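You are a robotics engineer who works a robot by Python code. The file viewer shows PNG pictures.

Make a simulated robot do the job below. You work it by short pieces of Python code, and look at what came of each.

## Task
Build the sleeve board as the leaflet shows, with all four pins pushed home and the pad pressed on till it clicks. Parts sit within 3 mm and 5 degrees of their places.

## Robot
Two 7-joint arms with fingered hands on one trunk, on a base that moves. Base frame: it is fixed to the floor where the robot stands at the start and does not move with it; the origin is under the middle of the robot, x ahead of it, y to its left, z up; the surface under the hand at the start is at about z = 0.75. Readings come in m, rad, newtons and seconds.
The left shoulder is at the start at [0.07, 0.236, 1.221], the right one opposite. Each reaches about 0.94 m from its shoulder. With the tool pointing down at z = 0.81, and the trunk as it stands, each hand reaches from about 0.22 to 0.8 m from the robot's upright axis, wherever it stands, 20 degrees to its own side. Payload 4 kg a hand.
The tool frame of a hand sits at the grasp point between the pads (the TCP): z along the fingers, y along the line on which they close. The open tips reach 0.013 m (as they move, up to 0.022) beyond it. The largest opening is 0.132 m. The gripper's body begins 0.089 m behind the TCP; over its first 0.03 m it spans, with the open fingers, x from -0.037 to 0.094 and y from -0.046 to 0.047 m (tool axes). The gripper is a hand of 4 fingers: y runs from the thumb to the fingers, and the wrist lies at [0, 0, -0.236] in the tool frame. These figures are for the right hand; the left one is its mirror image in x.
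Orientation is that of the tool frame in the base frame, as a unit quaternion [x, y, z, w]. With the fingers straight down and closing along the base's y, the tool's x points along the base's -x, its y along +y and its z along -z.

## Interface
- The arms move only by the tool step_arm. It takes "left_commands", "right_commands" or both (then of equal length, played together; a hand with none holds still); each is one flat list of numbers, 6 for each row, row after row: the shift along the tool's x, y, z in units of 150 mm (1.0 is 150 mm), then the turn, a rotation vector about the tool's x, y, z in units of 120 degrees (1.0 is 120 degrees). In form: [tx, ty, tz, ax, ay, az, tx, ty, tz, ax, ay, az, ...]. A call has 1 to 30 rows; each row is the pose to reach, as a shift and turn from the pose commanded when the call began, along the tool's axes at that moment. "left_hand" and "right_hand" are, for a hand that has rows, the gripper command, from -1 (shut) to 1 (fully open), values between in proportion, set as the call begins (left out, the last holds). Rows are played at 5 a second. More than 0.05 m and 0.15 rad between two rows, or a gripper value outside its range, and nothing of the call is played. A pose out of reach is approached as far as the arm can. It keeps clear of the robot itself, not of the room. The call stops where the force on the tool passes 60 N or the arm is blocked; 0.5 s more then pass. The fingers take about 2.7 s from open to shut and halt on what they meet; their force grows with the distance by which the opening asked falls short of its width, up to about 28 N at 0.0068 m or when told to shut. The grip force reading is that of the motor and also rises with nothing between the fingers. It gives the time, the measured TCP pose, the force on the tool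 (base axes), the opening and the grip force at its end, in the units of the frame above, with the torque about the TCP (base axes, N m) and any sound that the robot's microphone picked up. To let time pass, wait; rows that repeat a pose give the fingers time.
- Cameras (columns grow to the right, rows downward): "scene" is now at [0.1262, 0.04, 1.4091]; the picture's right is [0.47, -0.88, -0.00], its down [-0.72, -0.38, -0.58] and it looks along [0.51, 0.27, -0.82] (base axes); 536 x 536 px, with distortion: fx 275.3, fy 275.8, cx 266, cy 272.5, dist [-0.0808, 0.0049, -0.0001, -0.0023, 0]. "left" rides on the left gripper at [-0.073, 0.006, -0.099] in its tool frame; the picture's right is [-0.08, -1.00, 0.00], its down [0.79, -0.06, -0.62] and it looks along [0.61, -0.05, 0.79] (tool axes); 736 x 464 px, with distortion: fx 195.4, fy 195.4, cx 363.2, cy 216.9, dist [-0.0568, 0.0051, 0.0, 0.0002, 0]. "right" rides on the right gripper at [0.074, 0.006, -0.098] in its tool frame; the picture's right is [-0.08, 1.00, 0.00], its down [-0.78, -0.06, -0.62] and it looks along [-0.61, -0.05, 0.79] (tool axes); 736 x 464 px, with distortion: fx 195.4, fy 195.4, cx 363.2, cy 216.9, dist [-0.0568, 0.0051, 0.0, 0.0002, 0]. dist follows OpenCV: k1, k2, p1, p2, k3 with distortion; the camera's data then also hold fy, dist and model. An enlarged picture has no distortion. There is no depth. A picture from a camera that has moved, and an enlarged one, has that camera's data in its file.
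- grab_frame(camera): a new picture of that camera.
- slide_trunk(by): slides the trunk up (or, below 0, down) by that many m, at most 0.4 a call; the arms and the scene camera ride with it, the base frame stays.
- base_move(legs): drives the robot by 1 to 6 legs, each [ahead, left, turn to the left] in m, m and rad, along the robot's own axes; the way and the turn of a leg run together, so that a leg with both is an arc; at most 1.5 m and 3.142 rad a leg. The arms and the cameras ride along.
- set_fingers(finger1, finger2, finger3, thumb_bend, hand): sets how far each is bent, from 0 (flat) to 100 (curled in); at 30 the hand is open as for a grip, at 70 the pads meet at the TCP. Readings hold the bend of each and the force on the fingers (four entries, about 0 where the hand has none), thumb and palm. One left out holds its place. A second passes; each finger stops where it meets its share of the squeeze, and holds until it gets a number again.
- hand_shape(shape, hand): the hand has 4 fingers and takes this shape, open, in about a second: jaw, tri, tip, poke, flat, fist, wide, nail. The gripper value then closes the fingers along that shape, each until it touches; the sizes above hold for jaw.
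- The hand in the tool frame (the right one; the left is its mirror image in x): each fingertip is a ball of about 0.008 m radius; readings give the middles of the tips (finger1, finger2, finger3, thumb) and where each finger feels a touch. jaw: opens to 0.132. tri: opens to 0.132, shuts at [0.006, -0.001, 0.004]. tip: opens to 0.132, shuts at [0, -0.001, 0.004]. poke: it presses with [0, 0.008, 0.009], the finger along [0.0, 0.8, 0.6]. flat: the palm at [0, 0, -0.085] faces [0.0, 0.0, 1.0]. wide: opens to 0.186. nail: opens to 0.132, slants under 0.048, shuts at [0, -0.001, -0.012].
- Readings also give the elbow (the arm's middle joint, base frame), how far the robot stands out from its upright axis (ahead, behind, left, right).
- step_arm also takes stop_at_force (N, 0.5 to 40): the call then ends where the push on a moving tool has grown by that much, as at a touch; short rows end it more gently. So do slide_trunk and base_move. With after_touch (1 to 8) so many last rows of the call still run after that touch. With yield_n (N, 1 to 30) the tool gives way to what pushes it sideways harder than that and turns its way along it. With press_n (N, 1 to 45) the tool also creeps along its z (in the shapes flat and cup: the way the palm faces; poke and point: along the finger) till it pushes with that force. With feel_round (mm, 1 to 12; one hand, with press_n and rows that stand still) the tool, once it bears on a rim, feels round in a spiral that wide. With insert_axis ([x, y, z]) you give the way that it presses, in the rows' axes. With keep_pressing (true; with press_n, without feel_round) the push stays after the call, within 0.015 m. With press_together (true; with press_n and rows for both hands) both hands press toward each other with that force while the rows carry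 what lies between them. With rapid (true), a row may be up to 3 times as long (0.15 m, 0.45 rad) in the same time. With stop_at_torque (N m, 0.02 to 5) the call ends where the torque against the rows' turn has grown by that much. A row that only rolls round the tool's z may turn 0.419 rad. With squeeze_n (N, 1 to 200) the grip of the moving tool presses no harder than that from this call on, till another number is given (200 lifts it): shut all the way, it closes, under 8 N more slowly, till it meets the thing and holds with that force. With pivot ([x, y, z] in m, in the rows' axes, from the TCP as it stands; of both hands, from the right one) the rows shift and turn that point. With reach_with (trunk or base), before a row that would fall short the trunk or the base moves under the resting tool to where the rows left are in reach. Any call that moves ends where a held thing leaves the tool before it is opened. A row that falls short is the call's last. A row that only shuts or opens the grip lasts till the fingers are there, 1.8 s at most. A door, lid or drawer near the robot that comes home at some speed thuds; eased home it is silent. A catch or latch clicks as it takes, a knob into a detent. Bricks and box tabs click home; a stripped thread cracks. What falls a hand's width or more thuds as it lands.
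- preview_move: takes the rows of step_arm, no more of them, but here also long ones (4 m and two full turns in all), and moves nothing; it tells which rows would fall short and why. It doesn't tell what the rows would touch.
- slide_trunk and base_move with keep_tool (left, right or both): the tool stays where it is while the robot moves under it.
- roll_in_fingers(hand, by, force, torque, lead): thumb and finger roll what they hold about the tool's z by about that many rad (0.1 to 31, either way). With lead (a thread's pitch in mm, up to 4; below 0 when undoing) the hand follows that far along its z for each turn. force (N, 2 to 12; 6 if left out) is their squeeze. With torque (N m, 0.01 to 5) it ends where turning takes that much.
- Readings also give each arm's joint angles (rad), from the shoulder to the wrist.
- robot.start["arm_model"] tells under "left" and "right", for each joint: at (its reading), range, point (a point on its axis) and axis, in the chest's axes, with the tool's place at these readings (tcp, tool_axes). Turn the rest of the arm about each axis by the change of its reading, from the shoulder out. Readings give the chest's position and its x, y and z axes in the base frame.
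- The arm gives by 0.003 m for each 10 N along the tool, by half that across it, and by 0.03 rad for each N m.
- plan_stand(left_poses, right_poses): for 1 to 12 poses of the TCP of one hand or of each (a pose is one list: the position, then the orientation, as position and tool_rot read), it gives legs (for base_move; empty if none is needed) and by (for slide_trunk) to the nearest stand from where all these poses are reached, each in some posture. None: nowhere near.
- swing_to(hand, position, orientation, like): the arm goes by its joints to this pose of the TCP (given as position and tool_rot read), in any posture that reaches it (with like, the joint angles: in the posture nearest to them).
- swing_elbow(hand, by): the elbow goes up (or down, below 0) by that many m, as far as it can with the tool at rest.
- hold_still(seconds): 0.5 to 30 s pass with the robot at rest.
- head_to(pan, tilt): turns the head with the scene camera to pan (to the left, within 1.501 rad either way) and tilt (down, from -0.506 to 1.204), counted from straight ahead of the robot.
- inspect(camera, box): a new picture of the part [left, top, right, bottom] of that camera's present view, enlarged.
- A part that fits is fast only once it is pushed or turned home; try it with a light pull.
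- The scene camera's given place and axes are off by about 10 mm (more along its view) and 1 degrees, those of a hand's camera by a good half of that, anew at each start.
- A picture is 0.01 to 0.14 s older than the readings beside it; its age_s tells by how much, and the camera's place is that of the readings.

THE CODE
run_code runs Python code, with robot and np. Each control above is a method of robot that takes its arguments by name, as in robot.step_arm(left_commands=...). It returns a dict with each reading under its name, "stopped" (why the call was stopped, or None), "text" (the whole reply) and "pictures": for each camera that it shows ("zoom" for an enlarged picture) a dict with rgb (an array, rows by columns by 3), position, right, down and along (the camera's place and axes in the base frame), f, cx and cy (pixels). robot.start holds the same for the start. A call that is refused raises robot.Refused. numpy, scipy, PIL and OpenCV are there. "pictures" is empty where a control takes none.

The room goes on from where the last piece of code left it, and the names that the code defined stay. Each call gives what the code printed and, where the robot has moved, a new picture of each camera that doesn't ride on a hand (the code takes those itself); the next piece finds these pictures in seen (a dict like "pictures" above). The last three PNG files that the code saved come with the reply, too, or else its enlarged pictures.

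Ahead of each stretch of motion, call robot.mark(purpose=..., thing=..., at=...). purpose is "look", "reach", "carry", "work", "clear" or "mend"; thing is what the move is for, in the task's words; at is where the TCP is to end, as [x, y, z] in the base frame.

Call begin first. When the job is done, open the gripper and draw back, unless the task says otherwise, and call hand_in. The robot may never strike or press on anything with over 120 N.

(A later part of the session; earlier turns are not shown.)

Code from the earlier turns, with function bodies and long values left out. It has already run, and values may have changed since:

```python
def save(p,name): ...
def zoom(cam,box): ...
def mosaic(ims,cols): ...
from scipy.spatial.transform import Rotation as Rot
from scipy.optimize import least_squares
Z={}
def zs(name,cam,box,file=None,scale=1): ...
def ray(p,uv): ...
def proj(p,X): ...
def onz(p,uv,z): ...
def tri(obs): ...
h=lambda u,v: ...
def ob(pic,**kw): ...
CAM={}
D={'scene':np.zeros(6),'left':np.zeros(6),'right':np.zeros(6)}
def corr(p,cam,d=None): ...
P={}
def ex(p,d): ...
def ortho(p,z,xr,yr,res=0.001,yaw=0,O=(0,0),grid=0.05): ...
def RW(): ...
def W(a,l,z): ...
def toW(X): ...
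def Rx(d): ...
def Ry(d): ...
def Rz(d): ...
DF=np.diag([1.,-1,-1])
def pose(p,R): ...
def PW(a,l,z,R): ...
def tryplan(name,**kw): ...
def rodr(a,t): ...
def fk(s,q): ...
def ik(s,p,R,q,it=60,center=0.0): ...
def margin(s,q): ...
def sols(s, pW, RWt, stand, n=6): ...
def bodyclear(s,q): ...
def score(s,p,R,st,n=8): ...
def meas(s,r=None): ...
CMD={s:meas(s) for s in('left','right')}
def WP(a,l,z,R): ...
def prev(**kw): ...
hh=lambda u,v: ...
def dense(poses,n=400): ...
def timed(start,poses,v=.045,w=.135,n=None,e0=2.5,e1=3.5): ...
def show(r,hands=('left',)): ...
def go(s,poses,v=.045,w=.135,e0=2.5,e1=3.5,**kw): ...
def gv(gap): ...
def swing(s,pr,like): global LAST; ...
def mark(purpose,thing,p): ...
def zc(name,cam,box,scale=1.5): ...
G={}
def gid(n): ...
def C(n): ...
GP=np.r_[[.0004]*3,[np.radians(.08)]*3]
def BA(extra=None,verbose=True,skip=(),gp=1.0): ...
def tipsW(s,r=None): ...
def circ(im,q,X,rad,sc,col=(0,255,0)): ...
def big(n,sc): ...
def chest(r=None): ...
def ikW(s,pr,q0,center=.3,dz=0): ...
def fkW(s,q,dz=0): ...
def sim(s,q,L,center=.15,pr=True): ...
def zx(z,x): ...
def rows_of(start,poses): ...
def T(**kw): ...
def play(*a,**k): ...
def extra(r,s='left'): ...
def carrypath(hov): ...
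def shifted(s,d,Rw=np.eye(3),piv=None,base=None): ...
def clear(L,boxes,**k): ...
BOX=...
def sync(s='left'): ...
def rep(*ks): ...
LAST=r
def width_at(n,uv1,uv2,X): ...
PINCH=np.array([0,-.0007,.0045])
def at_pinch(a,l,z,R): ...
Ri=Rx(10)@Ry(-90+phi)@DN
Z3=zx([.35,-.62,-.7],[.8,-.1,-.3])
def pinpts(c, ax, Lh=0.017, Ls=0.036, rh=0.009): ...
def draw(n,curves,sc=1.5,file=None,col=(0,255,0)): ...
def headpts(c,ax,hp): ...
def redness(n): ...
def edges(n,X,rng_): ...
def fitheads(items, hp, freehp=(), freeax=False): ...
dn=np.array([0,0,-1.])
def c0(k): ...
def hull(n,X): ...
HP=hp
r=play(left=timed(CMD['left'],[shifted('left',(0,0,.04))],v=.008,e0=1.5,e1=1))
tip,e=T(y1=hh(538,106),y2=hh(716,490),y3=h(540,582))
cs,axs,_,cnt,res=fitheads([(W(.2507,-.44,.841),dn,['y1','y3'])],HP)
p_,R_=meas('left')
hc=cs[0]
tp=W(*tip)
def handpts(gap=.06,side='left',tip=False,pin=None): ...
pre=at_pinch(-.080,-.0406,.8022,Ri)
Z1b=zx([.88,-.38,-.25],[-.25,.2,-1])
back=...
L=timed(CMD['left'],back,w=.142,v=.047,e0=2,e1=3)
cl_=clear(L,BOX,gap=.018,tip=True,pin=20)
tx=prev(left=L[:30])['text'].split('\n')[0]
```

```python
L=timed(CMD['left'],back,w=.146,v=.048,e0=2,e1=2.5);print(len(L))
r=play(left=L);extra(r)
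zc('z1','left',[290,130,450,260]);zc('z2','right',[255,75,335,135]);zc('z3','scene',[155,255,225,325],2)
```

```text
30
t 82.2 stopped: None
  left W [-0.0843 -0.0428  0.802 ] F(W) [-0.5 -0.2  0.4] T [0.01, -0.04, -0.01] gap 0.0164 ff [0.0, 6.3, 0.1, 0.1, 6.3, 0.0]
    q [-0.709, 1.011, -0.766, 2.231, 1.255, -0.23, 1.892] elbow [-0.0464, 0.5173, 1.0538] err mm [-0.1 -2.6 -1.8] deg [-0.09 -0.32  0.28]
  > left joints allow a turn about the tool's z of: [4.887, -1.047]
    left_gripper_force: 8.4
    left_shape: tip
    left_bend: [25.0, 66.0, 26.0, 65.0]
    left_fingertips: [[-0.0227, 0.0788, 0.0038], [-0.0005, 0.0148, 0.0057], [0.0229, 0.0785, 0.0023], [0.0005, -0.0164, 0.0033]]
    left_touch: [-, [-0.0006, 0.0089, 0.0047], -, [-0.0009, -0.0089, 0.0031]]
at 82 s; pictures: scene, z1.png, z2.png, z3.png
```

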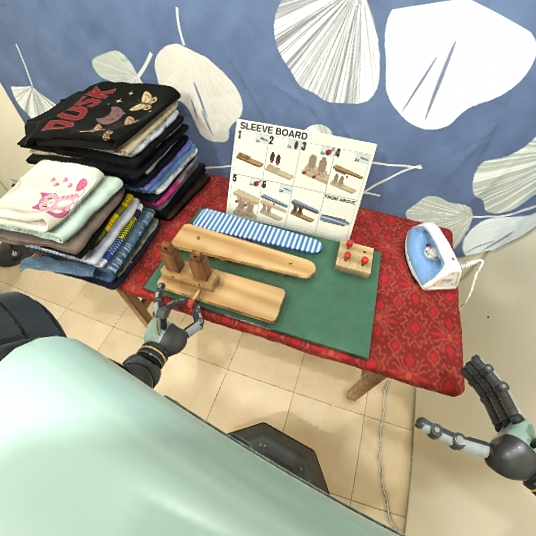

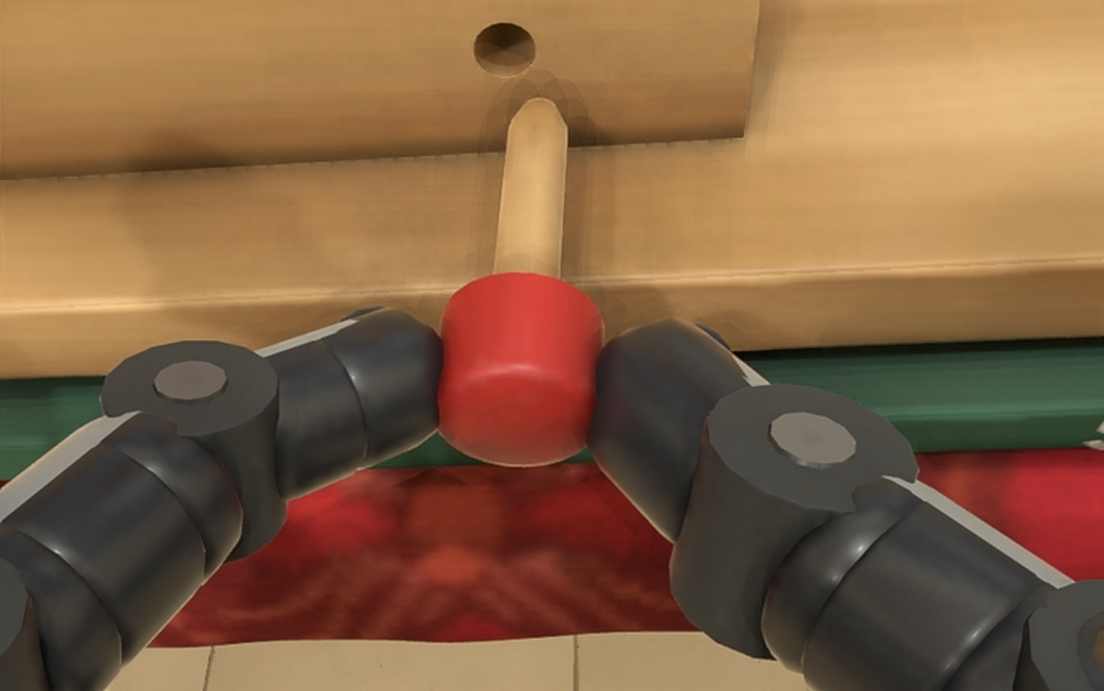

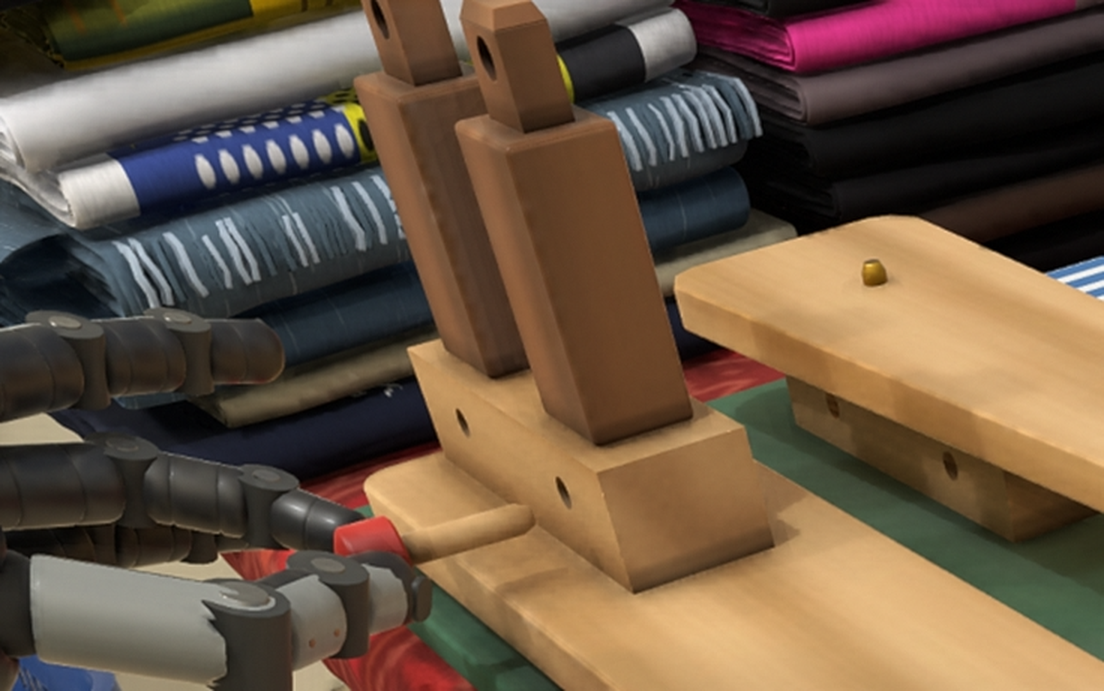

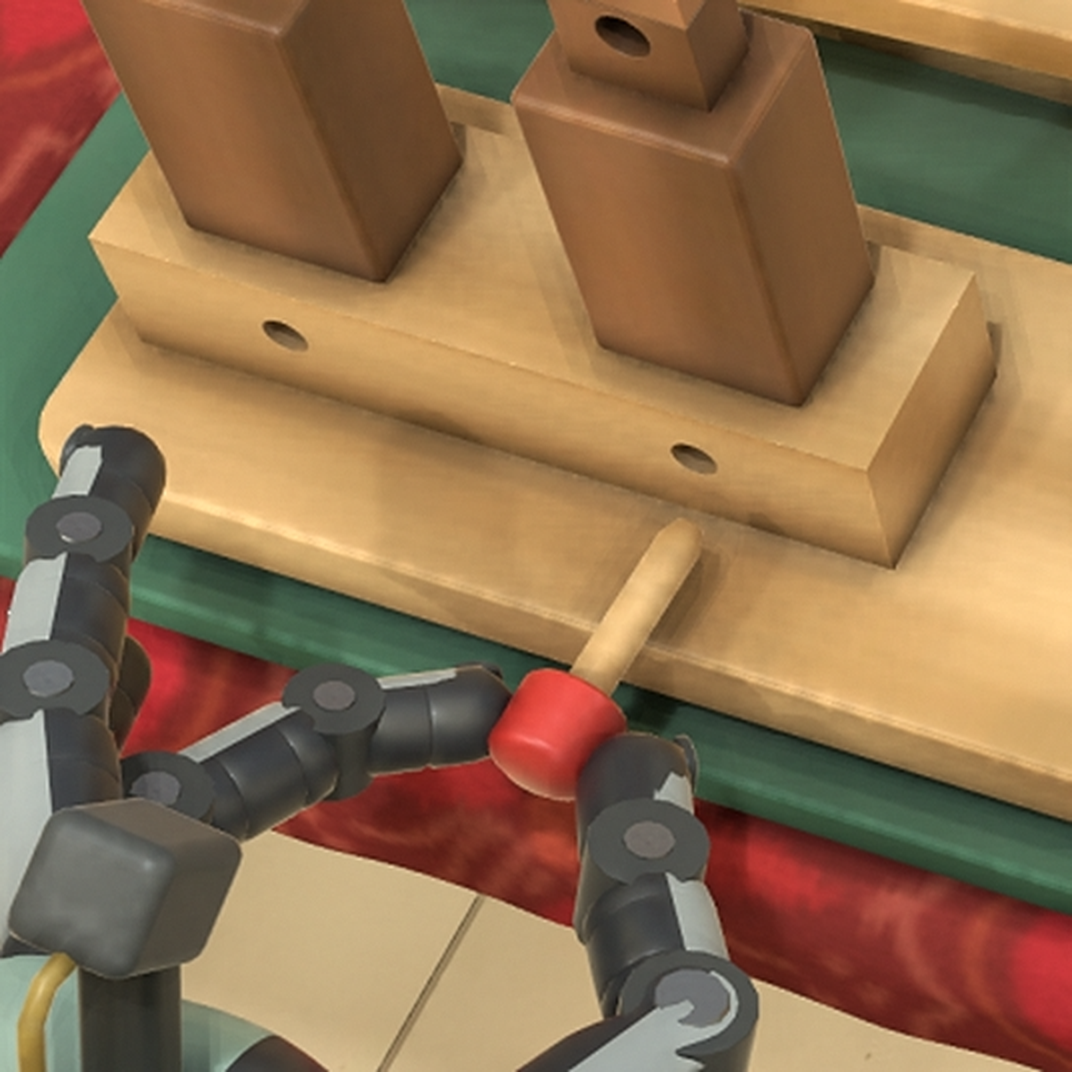

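```python
def reg(n,pairs):
    # small turn of picture n's camera so known points land where they are seen
    q=C(n);A=np.array([ray(q,uv)[1] for X,uv in pairs]);B=np.array([(X-q['position'])/np.linalg.norm(X-q['position']) for X,uv in pairs])
    w=np.cross(A,B).mean(0);Rr=Rot.from_rotvec(w).as_matrix();q=dict(q)
    for k in('right','down','along'): q[k]=Rr@q[k]
    print('  reg',n,'mm',round(float(np.linalg.norm(w)*np.linalg.norm(pairs[0][0]-q['position'])*1000),2))
    return q
def pinaxis(views,hole,abs_a=(0,)):
    # views: (cam, tip_uv, line_uv1, line_uv2)
    N=[];d=[]
    for q,t,u1,u2 in views:
        o,d1=ray(q,u1);_,d2=ray(q,u2);n=np.cross(d1,d2);n/=np.linalg.norm(n);nw=n@RW();N.append(nw);d.append(nw@toW(o))
    N=np.array(N);d=np.array(d);tp,e=tri([(v[0],v[1]) for v in views]);tp=toW(tp)
    def at(a):
        s=np.linalg.lstsq(N[:,1:],d-N[:,0]*a,rcond=None)[0];return np.r_[a,s],(N@np.r_[a,s]-d)*1000
    A,eA=at(tp[0]-.003);B,eB=at(tp[0]-.036);ax=(A-B)/np.linalg.norm(A-B)
    print('tip',tp,(e*1000).round(1),'near tip',A,eA.round(2),'near head',B,eB.round(2));print('offset to hole mm',((hole-A)*1000).round(1),'yaw,pitch-up deg',np.degrees(ax[1:]).round(1))
    return tp,A,ax
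H2=P['h2']
v=[(reg('z1',[(H2,hh(505,50))]),hh(540,106),hh(538,128),hh(528,272)),(reg('z2',[(H2,hh(563,492))]),hh(532,516),hh(512,520),hh(410,546)),(reg('z3',[(H2,h(694,458))]),h(691,526),h(680,543),h(592,682))]
tp,A,ax=pinaxis(v,toW(H2))
print('hole dia',width_at('z1',hh(473,50),hh(536,50),H2),'shaft',width_at('z1',hh(508,130),hh(568,130),W(*A)))
print(toW(tipsW('left')))
```

```text
reg z1 mm 1.3
  reg z2 mm 1.33
  reg z3 mm 0.31
tip [-0.0344 -0.0457  0.8008] [0.6 0.4 0.2] near tip [-0.0374 -0.0455  0.8006] [-0.1  -0.05  0.13] near head [-0.0704 -0.0447  0.802 ] [-0.15 -0.07  0.19]
offset to hole mm [14.8  4.9  1.4] yaw,pitch-up deg [-1.4 -2.4]
hole dia 0.008879245513562374 shaft 0.008044343249199117
[[-0.0736  0.0314  0.8354]
 [-0.0789 -0.0279  0.8031]
 [-0.0904  0.0383  0.7935]
 [-0.0813 -0.0587  0.7976]]
at 82 s; pictures: none, as the robot has not moved
```

```python
sync()
off=toW(H2)-A
Rc=Rx(3)@Rz(1.4)@Ry(-2.0)
a1=shifted('left',(.005,off[1],off[2]),Rc,A);a2=shifted('left',(.050,off[1],off[2]),Rc,A)
mark('work','first pin',a2[0])
L=timed(CMD['left'],[a1],n=3,e0=1,e1=1);L+=timed(a1,[a2],v=.003,e0=0,e1=1)
r=play(left=L,stop_at_force=3);extra(r)
zc('t5','left',[270,110,470,270]);zc('t6','right',[255,75,335,135]);zc('t7','scene',[155,255,225,325],2)
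```

```text
t 86.7 stopped: stopped in row 19 (left hand): the force on the tool changed by as much as was asked; the commanded pose now lies on the row's line, as far along as the tool got
  left W [-0.0377 -0.0373  0.802 ] F(W) [-1.8 -0.6 -0.6] T [0.0, -0.01, -0.03] gap 0.0162 ff [0.1, 6.7, 0.0, 0.1, 8.0, 0.0]
    q [-0.639, 0.932, -0.651, 2.18, 1.15, -0.3, 1.838] elbow [-0.0429, 0.504, 1.0253] err mm [-3.3  1.7  0.1] deg [-0.06  0.53  0.02]
  > left joints allow a turn about the tool's z of: [4.887, -1.222]
  > stopped in row 19 (left hand): the force on the tool changed by as much as was asked; the commanded pose now lies on the row's line, as far along as the tool got
    left_gripper_force: 7.7
    left_shape: tip
    left_bend: [25.0, 66.0, 26.0, 65.0]
    left_fingertips: [[-0.0227, 0.0788, 0.0038], [-0.0009, 0.0158, 0.0057], [0.0229, 0.0785, 0.0023], [-0.0002, -0.0163, 0.0033]]
    left_touch: [-, [0.0004, 0.0092, 0.0055], -, [-0.0004, -0.0117, 0.0049]]
at 87 s; pictures: scene, t5.png, t6.png, t7.png
```

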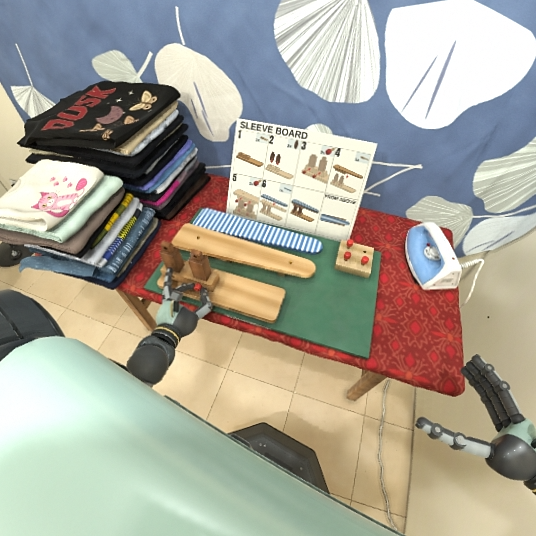

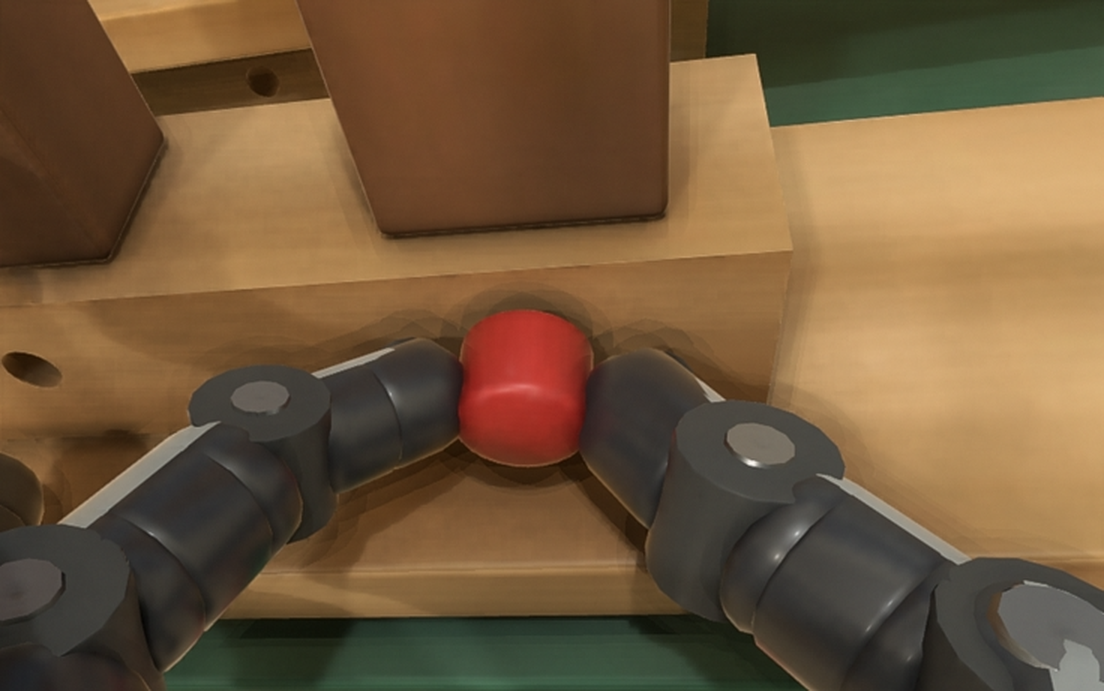

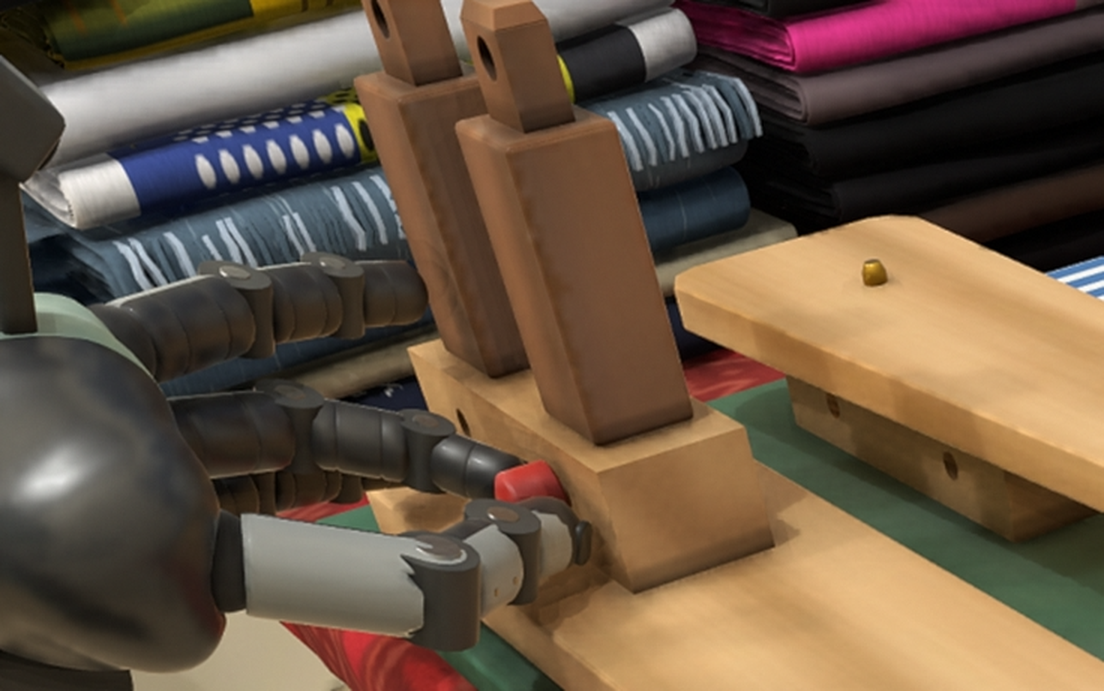

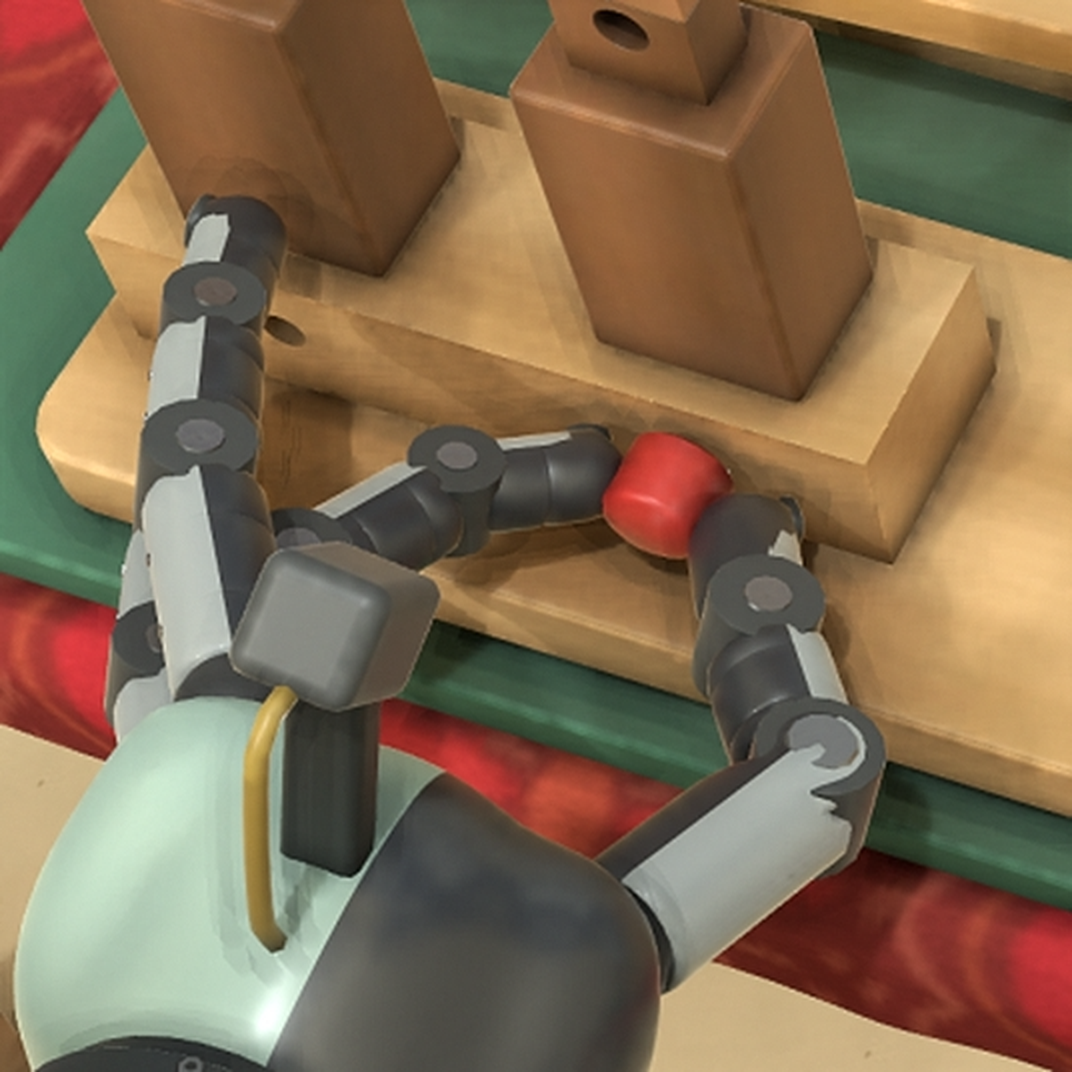

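```python
AX=RW()@[1,0,0]
def headgap(pics,hole,guess=.002):
    cs,axs,_,cnt,res=fitheads([(hole-AX*guess,AX,pics)],HP);print('head underside rel. hole mm',((cs[0]-hole)@RW()*1000).round(1),cnt,round(res,2));return cs[0]
c=headgap(['t5','t6','t7'],H2,.003)
p0=CMD['left'];b=shifted('left',(-.022,0,0))
r=play(left=[p0]+timed(p0,[b],n=4,e0=2,e1=1),left_hand=gv(.027))
sync();b=CMD['left'];print(toW(tipsW('left')[[1,3]]))
f=shifted('left',(.012,0,0))
r=play(left=[b,b,b]+timed(b,[f],v=.0015,e0=0,e1=0),left_hand=-1,stop_at_force=4);extra(r)
zc('t5','left',[270,110,470,270]);zc('t6','right',[255,75,335,135]);zc('t7','scene',[155,255,225,325],2)
```

```text
head underside rel. hole mm [-1.8  0.7  0.9] [[('t5', 30), ('t6', 2), ('t7', 34)]] 0.69
t 89.0 stopped: None
  left W [-0.06   -0.0393  0.801 ] F(W) [-1.1 -1.4 -0.1] T [0.04, -0.02, -0.01] gap 0.0274 ff [0.0, 0.0, 0.0, 0.1, 0.1, 0.0]
    q [-0.693, 0.929, -0.665, 2.199, 1.189, -0.25, 1.822] elbow [-0.0504, 0.5026, 1.0315] err mm [-0.3 -2.  -1. ] deg [-0.  0.  0.]
  > left joints allow a turn about the tool's z of: [4.887, -1.222]
[[-0.0565 -0.0186  0.8041]
 [-0.0562 -0.0615  0.7943]]
t 92.7 stopped: stopped in row 11 (left hand): the force on the tool changed by as much as was asked; the commanded pose now lies on the row's line, as far along as the tool got
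  left W [-0.0531 -0.039   0.8019] F(W) [-1.   0.2  1.5] T [0.01, -0.01, 0.03] gap 0.0 ff [0.0, 0.0, 0.1, 0.0, 0.0, 0.0]
    q [-0.679, 0.927, -0.658, 2.192, 1.175, -0.265, 1.826] elbow [-0.0495, 0.5015, 1.0304] err mm [-5.2  0.2  0.9] deg [-0.07 -0.17  0.08]
  > left joints allow a turn about the tool's z of: [4.887, -1.222]
  > stopped in row 11 (left hand): the force on the tool changed by as much as was asked; the commanded pose now lies on the row's line, as far along as the tool got
    left_gripper_force: 8.6
    left_shape: tip
    left_bend: [24.0, 72.0, 26.0, 70.0]
    left_fingertips: [[-0.0226, 0.0802, 0.003], [0.0006, 0.0041, 0.0052], [0.0225, 0.078, 0.0044], [0.0003, -0.0088, 0.0025]]
at 93 s; pictures: scene, t5.png, t6.png, t7.png
```

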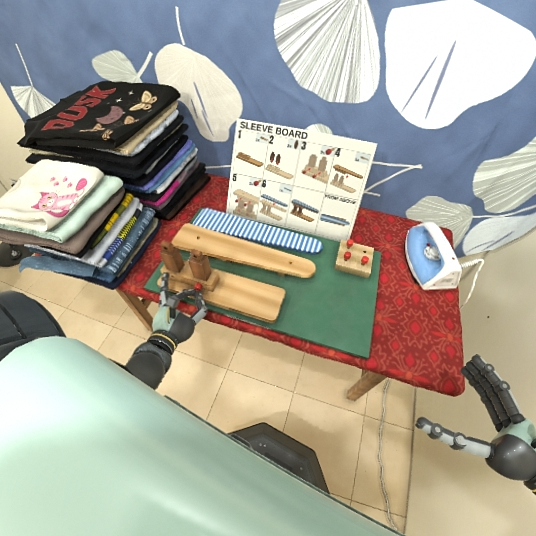

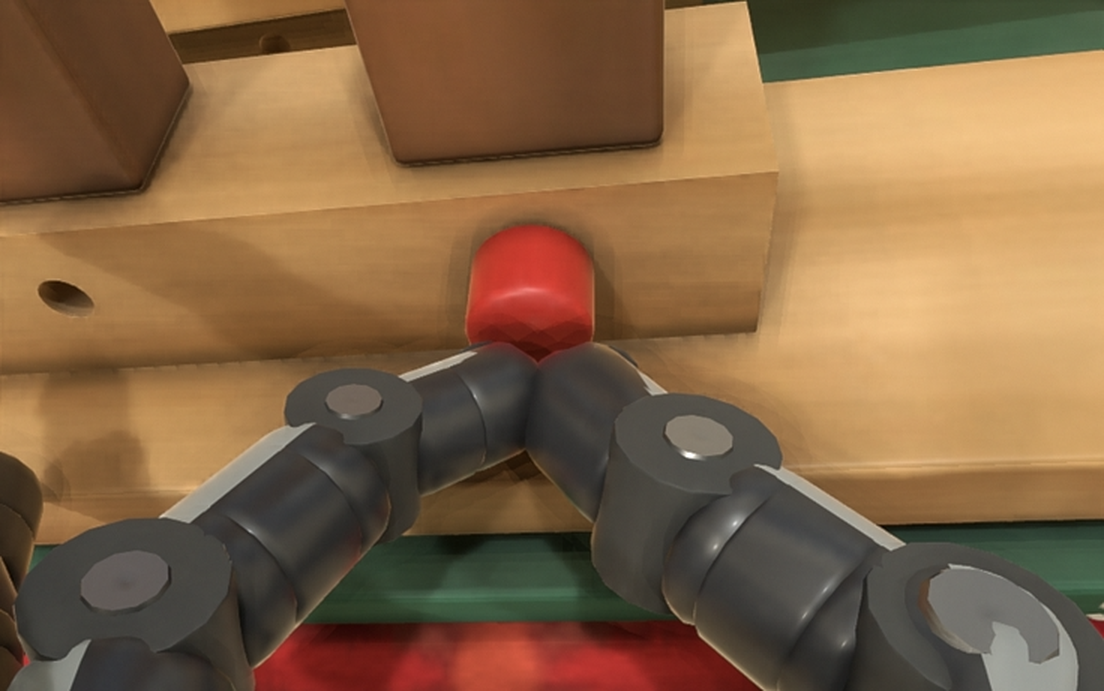

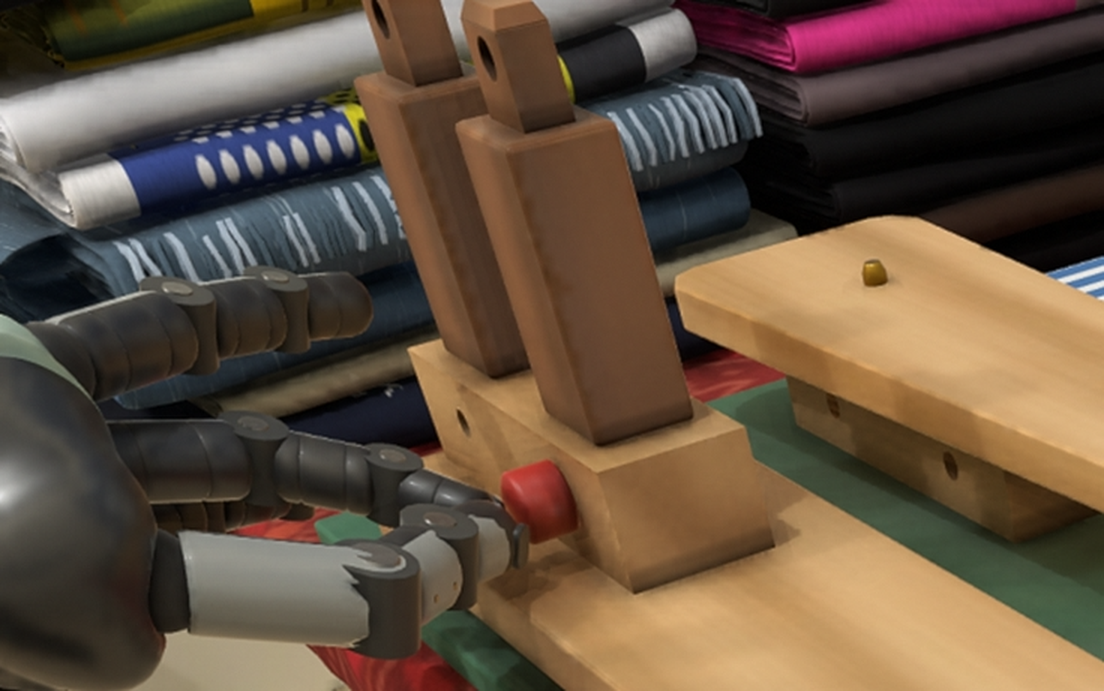

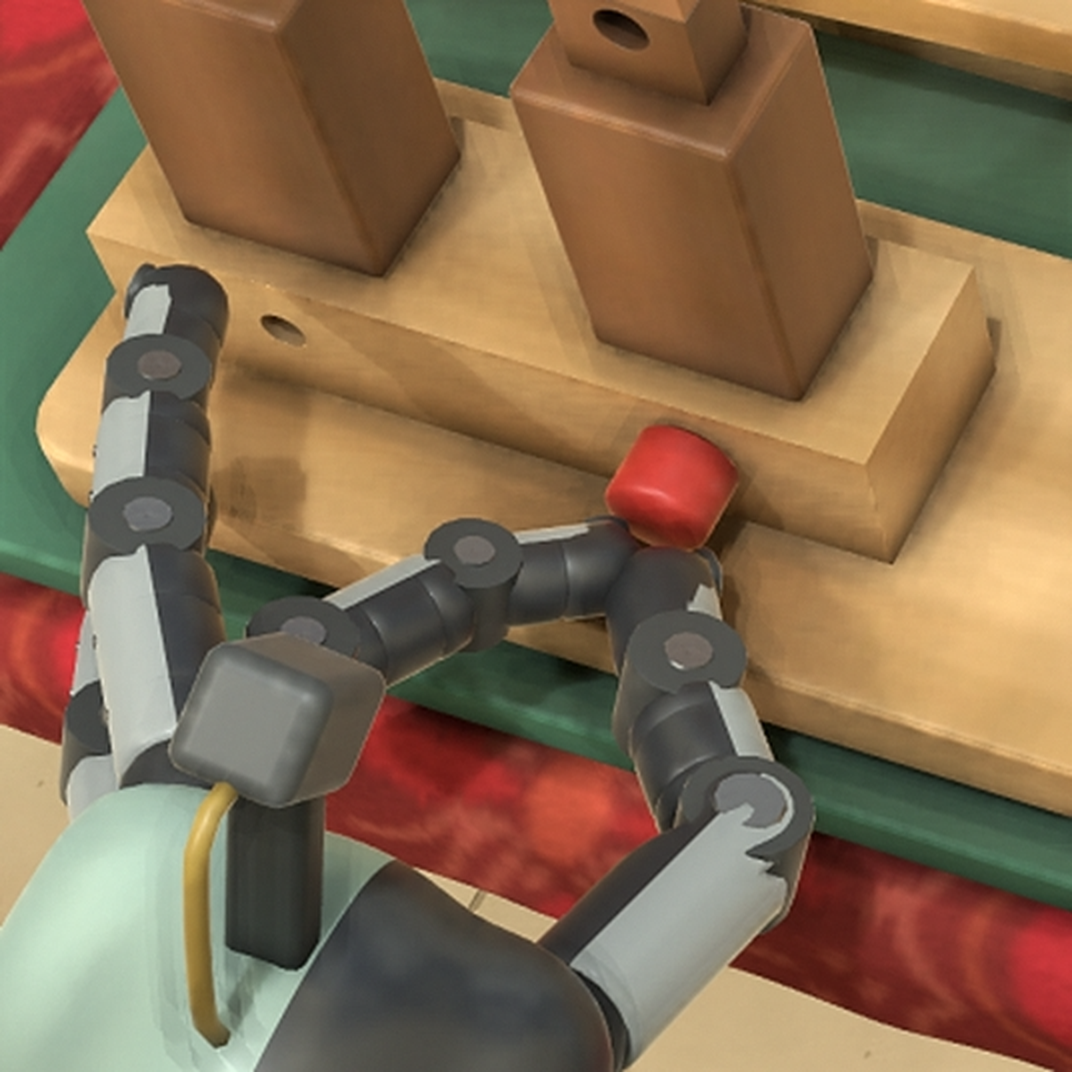

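```python
def regG(n,pairs):
    # store the small turn as this picture's own correction
    g=gid(n);G.pop(g,None);q=C(n)
    A=np.array([ray(q,uv)[1] for X,uv in pairs]);B=np.array([(X-q['position'])/np.linalg.norm(X-q['position']) for X,uv in pairs])
    def f(x):
        q2=corr(Z[n],CAM[n],D[CAM[n]]+x);return np.r_[((proj(q2,np.array([X for X,uv in pairs]))-np.array([uv for X,uv in pairs]))/.6).ravel(),x/(GP*2.5)]
    s=least_squares(f,np.zeros(6),x_scale=.001);G[g]=s.x;print('  regG',n,(s.x[:3]*1000).round(1),np.degrees(s.x[3:]).round(2),'res px',(abs(s.fun[:-6]).max()*.6).round(1))
regG('t5',[(P['h1'],hh(66,298)),(P['bNR'],hh(778,172)),(P['bFR'],hh(747,1)),(P['bbNR'],hh(756,331))])
regG('t6',[(P['h1'],hh(462,423)),(P['bNR'],hh(597,473)),(P['bbNR'],hh(634,593)),(P['bNL'],hh(407,347))])
regG('t7',[(P['h1'],h(283,329)),(P['bNR'],h(865,464)),(P['bbNR'],h(891,562)),(P['bNL'],h(87,232))])
c=headgap(['t5','t6','t7'],H2,.0005)
for n,sc in(('t5',1.5),('t6',1.5),('t7',2)): draw(n,[hull(n,headpts(H2,AX,HP))],sc)
print(LAST['text'][-600:])
```

```text
regG t5 [-0.2  0.8 -0.2] [ 0.1   0.02 -0.06] res px 0.5
  regG t6 [-0.4 -0.2 -0.1] [ 0.07 -0.01  0.05] res px 0.6
  regG t7 [ 0.2  0.  -0.4] [-0.01  0.02  0.06] res px 0.5
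head underside rel. hole mm [-0.   0.5 -0.6] [[('t5', 30), ('t6', 37), ('t7', 43)]] 0.54
616, 0.63, 0.482, 2.241, -1.044, 0.433, 2.108]
right_elbow: [-0.063, -0.4532, 0.9803]
left joints allow a turn about the tool's z of: [4.887, -1.222]
trunk travel left (down, up): [-0.699, 0.241]
robot x, y, heading: [-0.0015, 0.0008, 0.001]
stands out: [0.444, 0.288, 0.584, 0.529]
chest position: [0.001, -0.0006, 1.2195]
chest axes: [[1.0, -0.0001, -0.0002], [0.0001, 1.0, 0.0001], [0.0002, -0.0001, 1.0]]
head pan, tilt: [0.49, 0.949]
stopped in row 11 (left hand): the force on the tool changed by as much as was asked; the commanded pose now lies on the row's line, as far along as the tool got
at 93 s; pictures: t5.png, t6.png, t7.png
```

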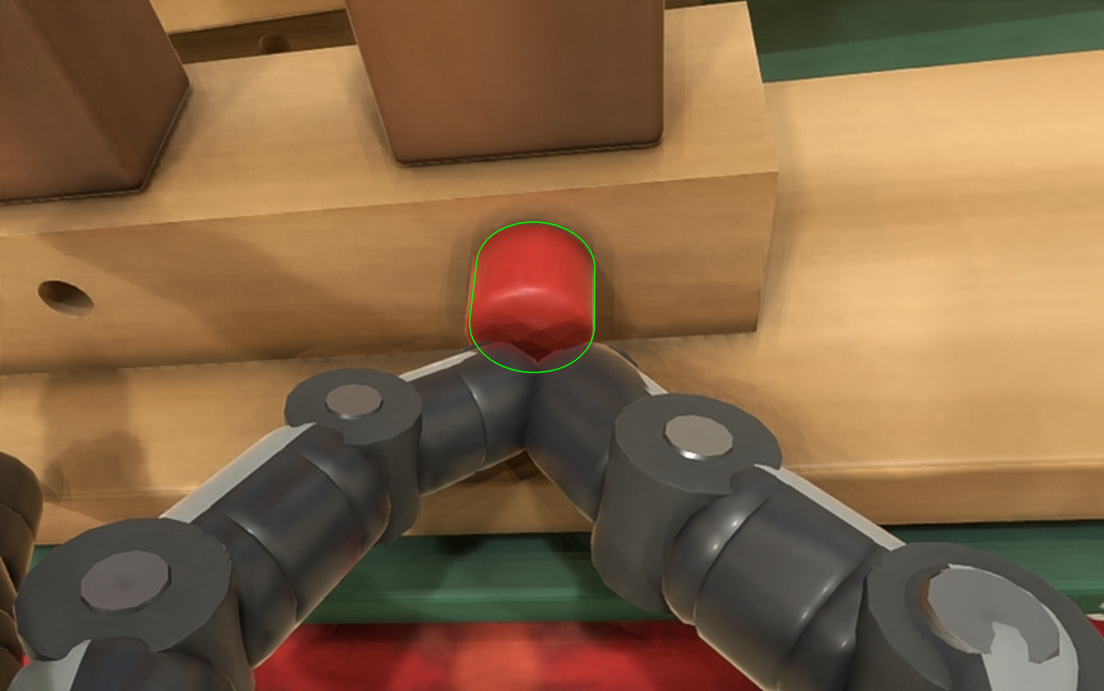

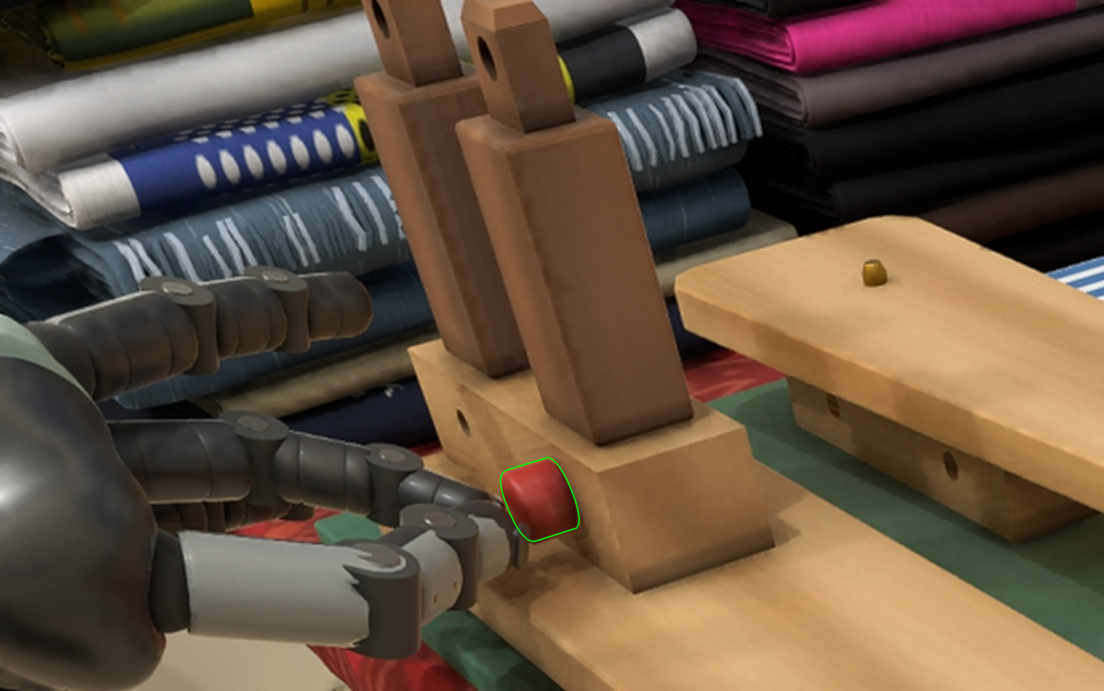

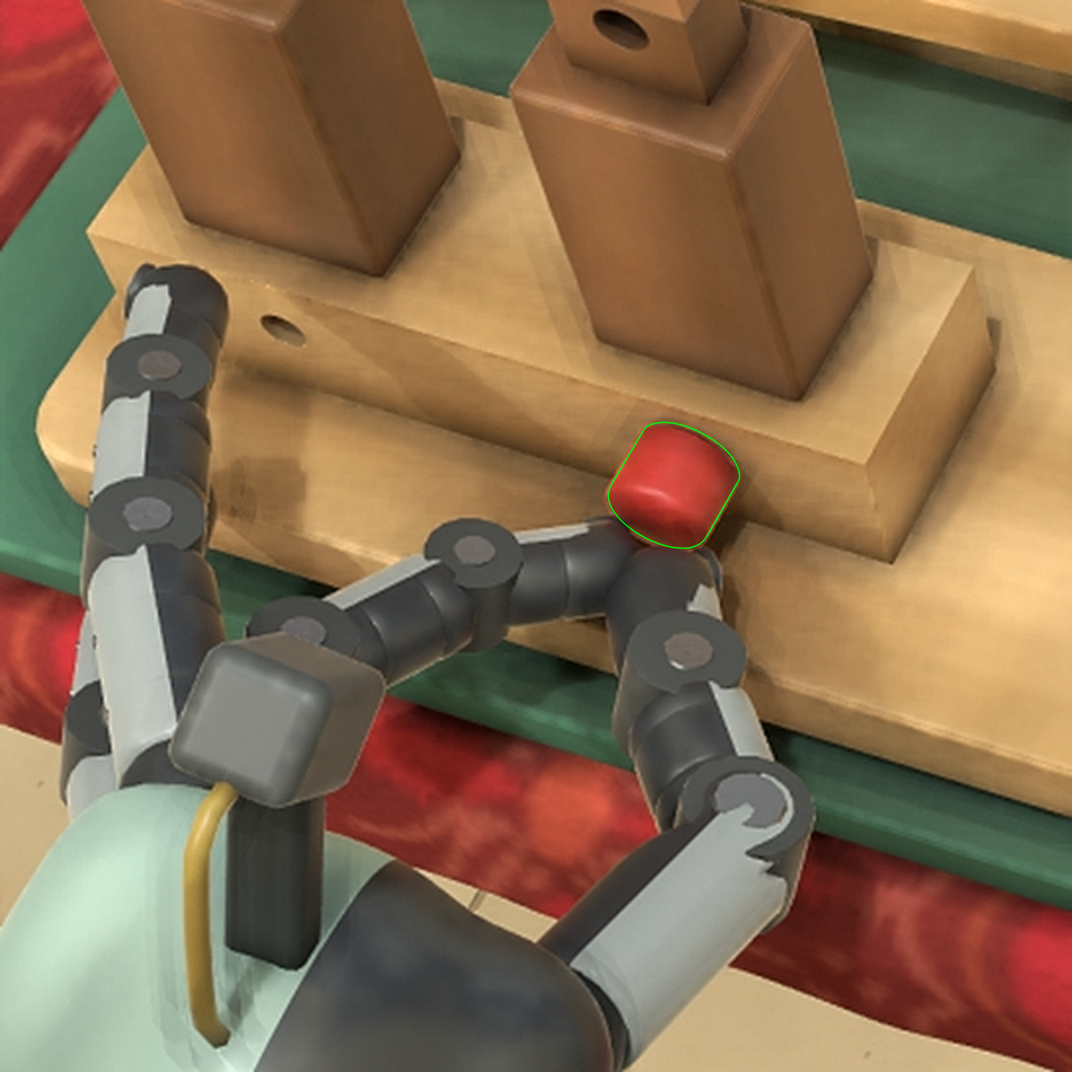

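```python
b=CMD['left'];f=shifted('left',(.005,0,0))
r=play(left=timed(b,[f],n=5,e0=0,e1=0)+[f,f],stop_at_force=12);extra(r)
zc('t6','right',[255,75,335,135]);zc('t5','left',[270,110,470,270])
```

```text
t 94.3 stopped: None
  left W [-0.0495 -0.0392  0.8015] F(W) [-5.3  0.6  1.9] T [0.02, -0.01, 0.01] gap 0.0 ff [0.0, 0.1, 0.1, 0.0, 0.1, 0.1]
    q [-0.668, 0.925, -0.654, 2.189, 1.166, -0.276, 1.827] elbow [-0.0475, 0.502, 1.0287] err mm [-1.4 -0.2 -0.4] deg [ 0.05  0.18 -0.24]
  > left joints allow a turn about the tool's z of: [4.887, -1.222]
    left_mean force: [-4.6, -0.62, 0.76]
    left_gripper_force: 8.0
    left_shape: tip
    left_bend: [24.0, 72.0, 26.0, 70.0]
    left_fingertips: [[-0.0226, 0.0802, 0.003], [0.0006, 0.0041, 0.0052], [0.0225, 0.078, 0.0044], [0.0003, -0.0088, 0.0025]]
at 94 s; pictures: scene, t6.png, t5.png
```

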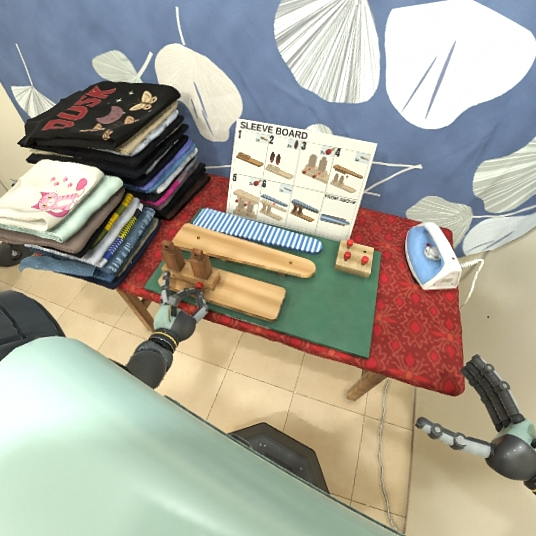

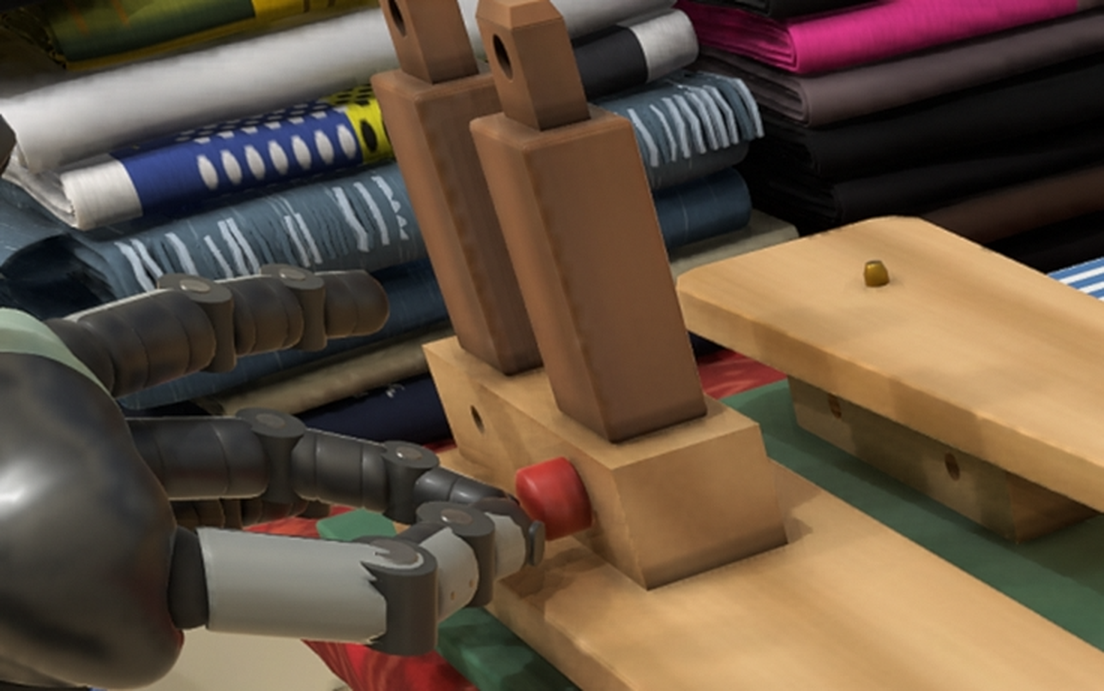

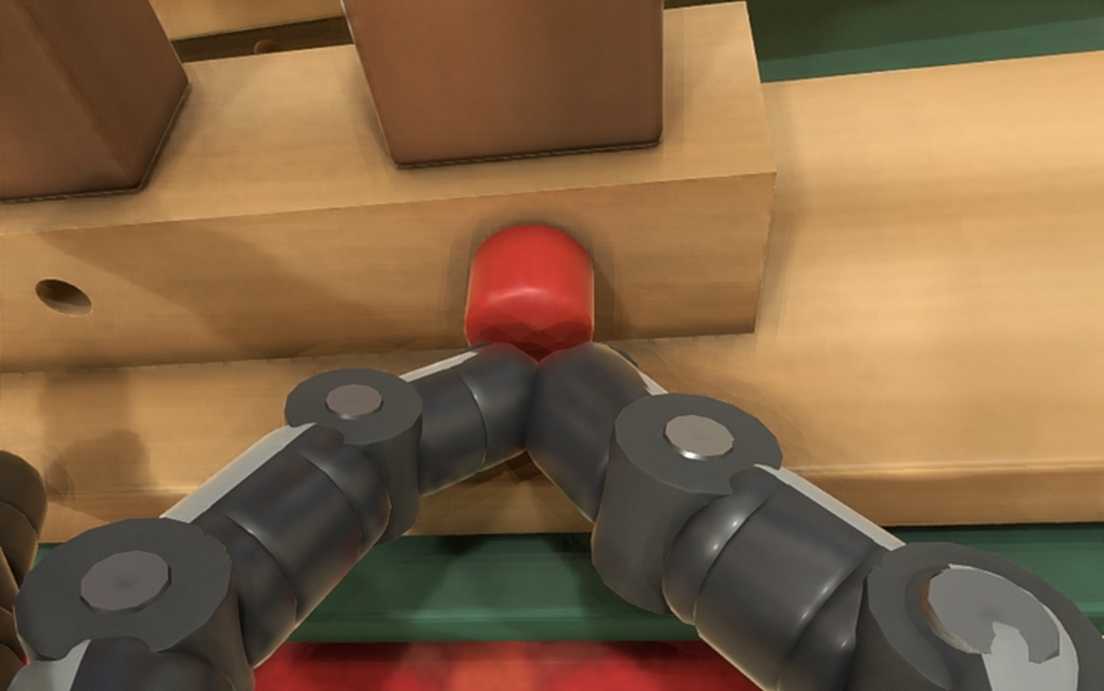

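```python
b=shifted('left',(-.004,0,0))
g=shifted('left',(.0115,0,0))
r=play(left=[b,b,b]+timed(b,[g],n=3,e0=1,e1=1),left_hand=gv(.028))
r=play(left=[g]*2,left_hand=-1,squeeze_n=8);extra(r)
zc('t5','left',[270,110,470,270]);zc('t4','right',[255,75,335,135])
f=shifted('left',(-.004,0,0))
r=play(left=timed(g,[f],n=5,e0=0,e1=0)+[f,f],stop_at_force=2.5);extra(r)
zc('t6','right',[255,75,335,135])
```

```text
t 95.9 stopped: None
  left W [-0.0356 -0.0396  0.8018] F(W) [-0.4  1.2 -1. ] T [0.01, 0.04, -0.03] gap 0.029 ff [0.0, 0.0, 0.0, 0.0, 0.0, 0.0]
    q [-0.641, 0.925, -0.641, 2.176, 1.138, -0.3, 1.838] elbow [-0.0465, 0.5005, 1.022] err mm [ 1.  -0.6 -0.1] deg [ 0.07  0.01 -0.09]
  > left joints allow a turn about the tool's z of: [4.887, -1.222]
t 97.6 stopped: None
  left W [-0.0357 -0.0397  0.8019] F(W) [-0.5  0.3 -0.3] T [-0.02, 0.01, -0.02] gap 0.0142 ff [0.1, 7.1, 0.1, 0.1, 7.1, 0.1]
    q [-0.641, 0.925, -0.641, 2.178, 1.14, -0.302, 1.838] elbow [-0.0465, 0.5005, 1.022] err mm [ 0.9 -0.7  0. ] deg [0. 0. 0.]
  > left joints allow a turn about the tool's z of: [4.887, -1.222]
    left_mean force: [0.01, 0.09, 0.12]
    left_gripper_force: 8.0
    left_shape: tip
    left_bend: [16.0, 67.0, 14.0, 65.0]
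    left_fingertips: [[-0.023, 0.089, -0.0021], [0.0, 0.0132, 0.0051], [0.0232, 0.0898, -0.0017], [-0.0005, -0.0184, 0.0025]]
    left_touch: [-, [0.0, 0.008, 0.0048], -, [-0.0016, -0.0105, 0.0038]]
t 99.2 stopped: None
  left W [-0.0395 -0.0388  0.8023] F(W) [ 0.8 -0.   0.4] T [-0.02, 0.03, -0.04] gap 0.0142 ff [0.1, 7.0, 0.0, 0.0, 7.2, 0.0]
    q [-0.653, 0.927, -0.641, 2.183, 1.147, -0.293, 1.836] elbow [-0.0445, 0.5019, 1.0246] err mm [1.1 0.2 0.4] deg [-0.02  0.02 -0.16]
  > left joints allow a turn about the tool's z of: [4.887, -1.222]
    left_mean force: [-0.15, -0.49, 0.32]
    left_gripper_force: 8.0
    left_shape: tip
    left_bend: [27.0, 67.0, 23.0, 65.0]
    left_fingertips: [[-0.0229, 0.077, 0.0035], [0.0, 0.0132, 0.0051], [0.0227, 0.0799, 0.0024], [-0.0005, -0.0184, 0.0025]]
    left_touch: [-, [-0.0002, 0.0074, 0.0047], -, [-0.0012, -0.0098, 0.0036]]
at 99 s; pictures: scene, t5.png, t4.png, t6.png
```

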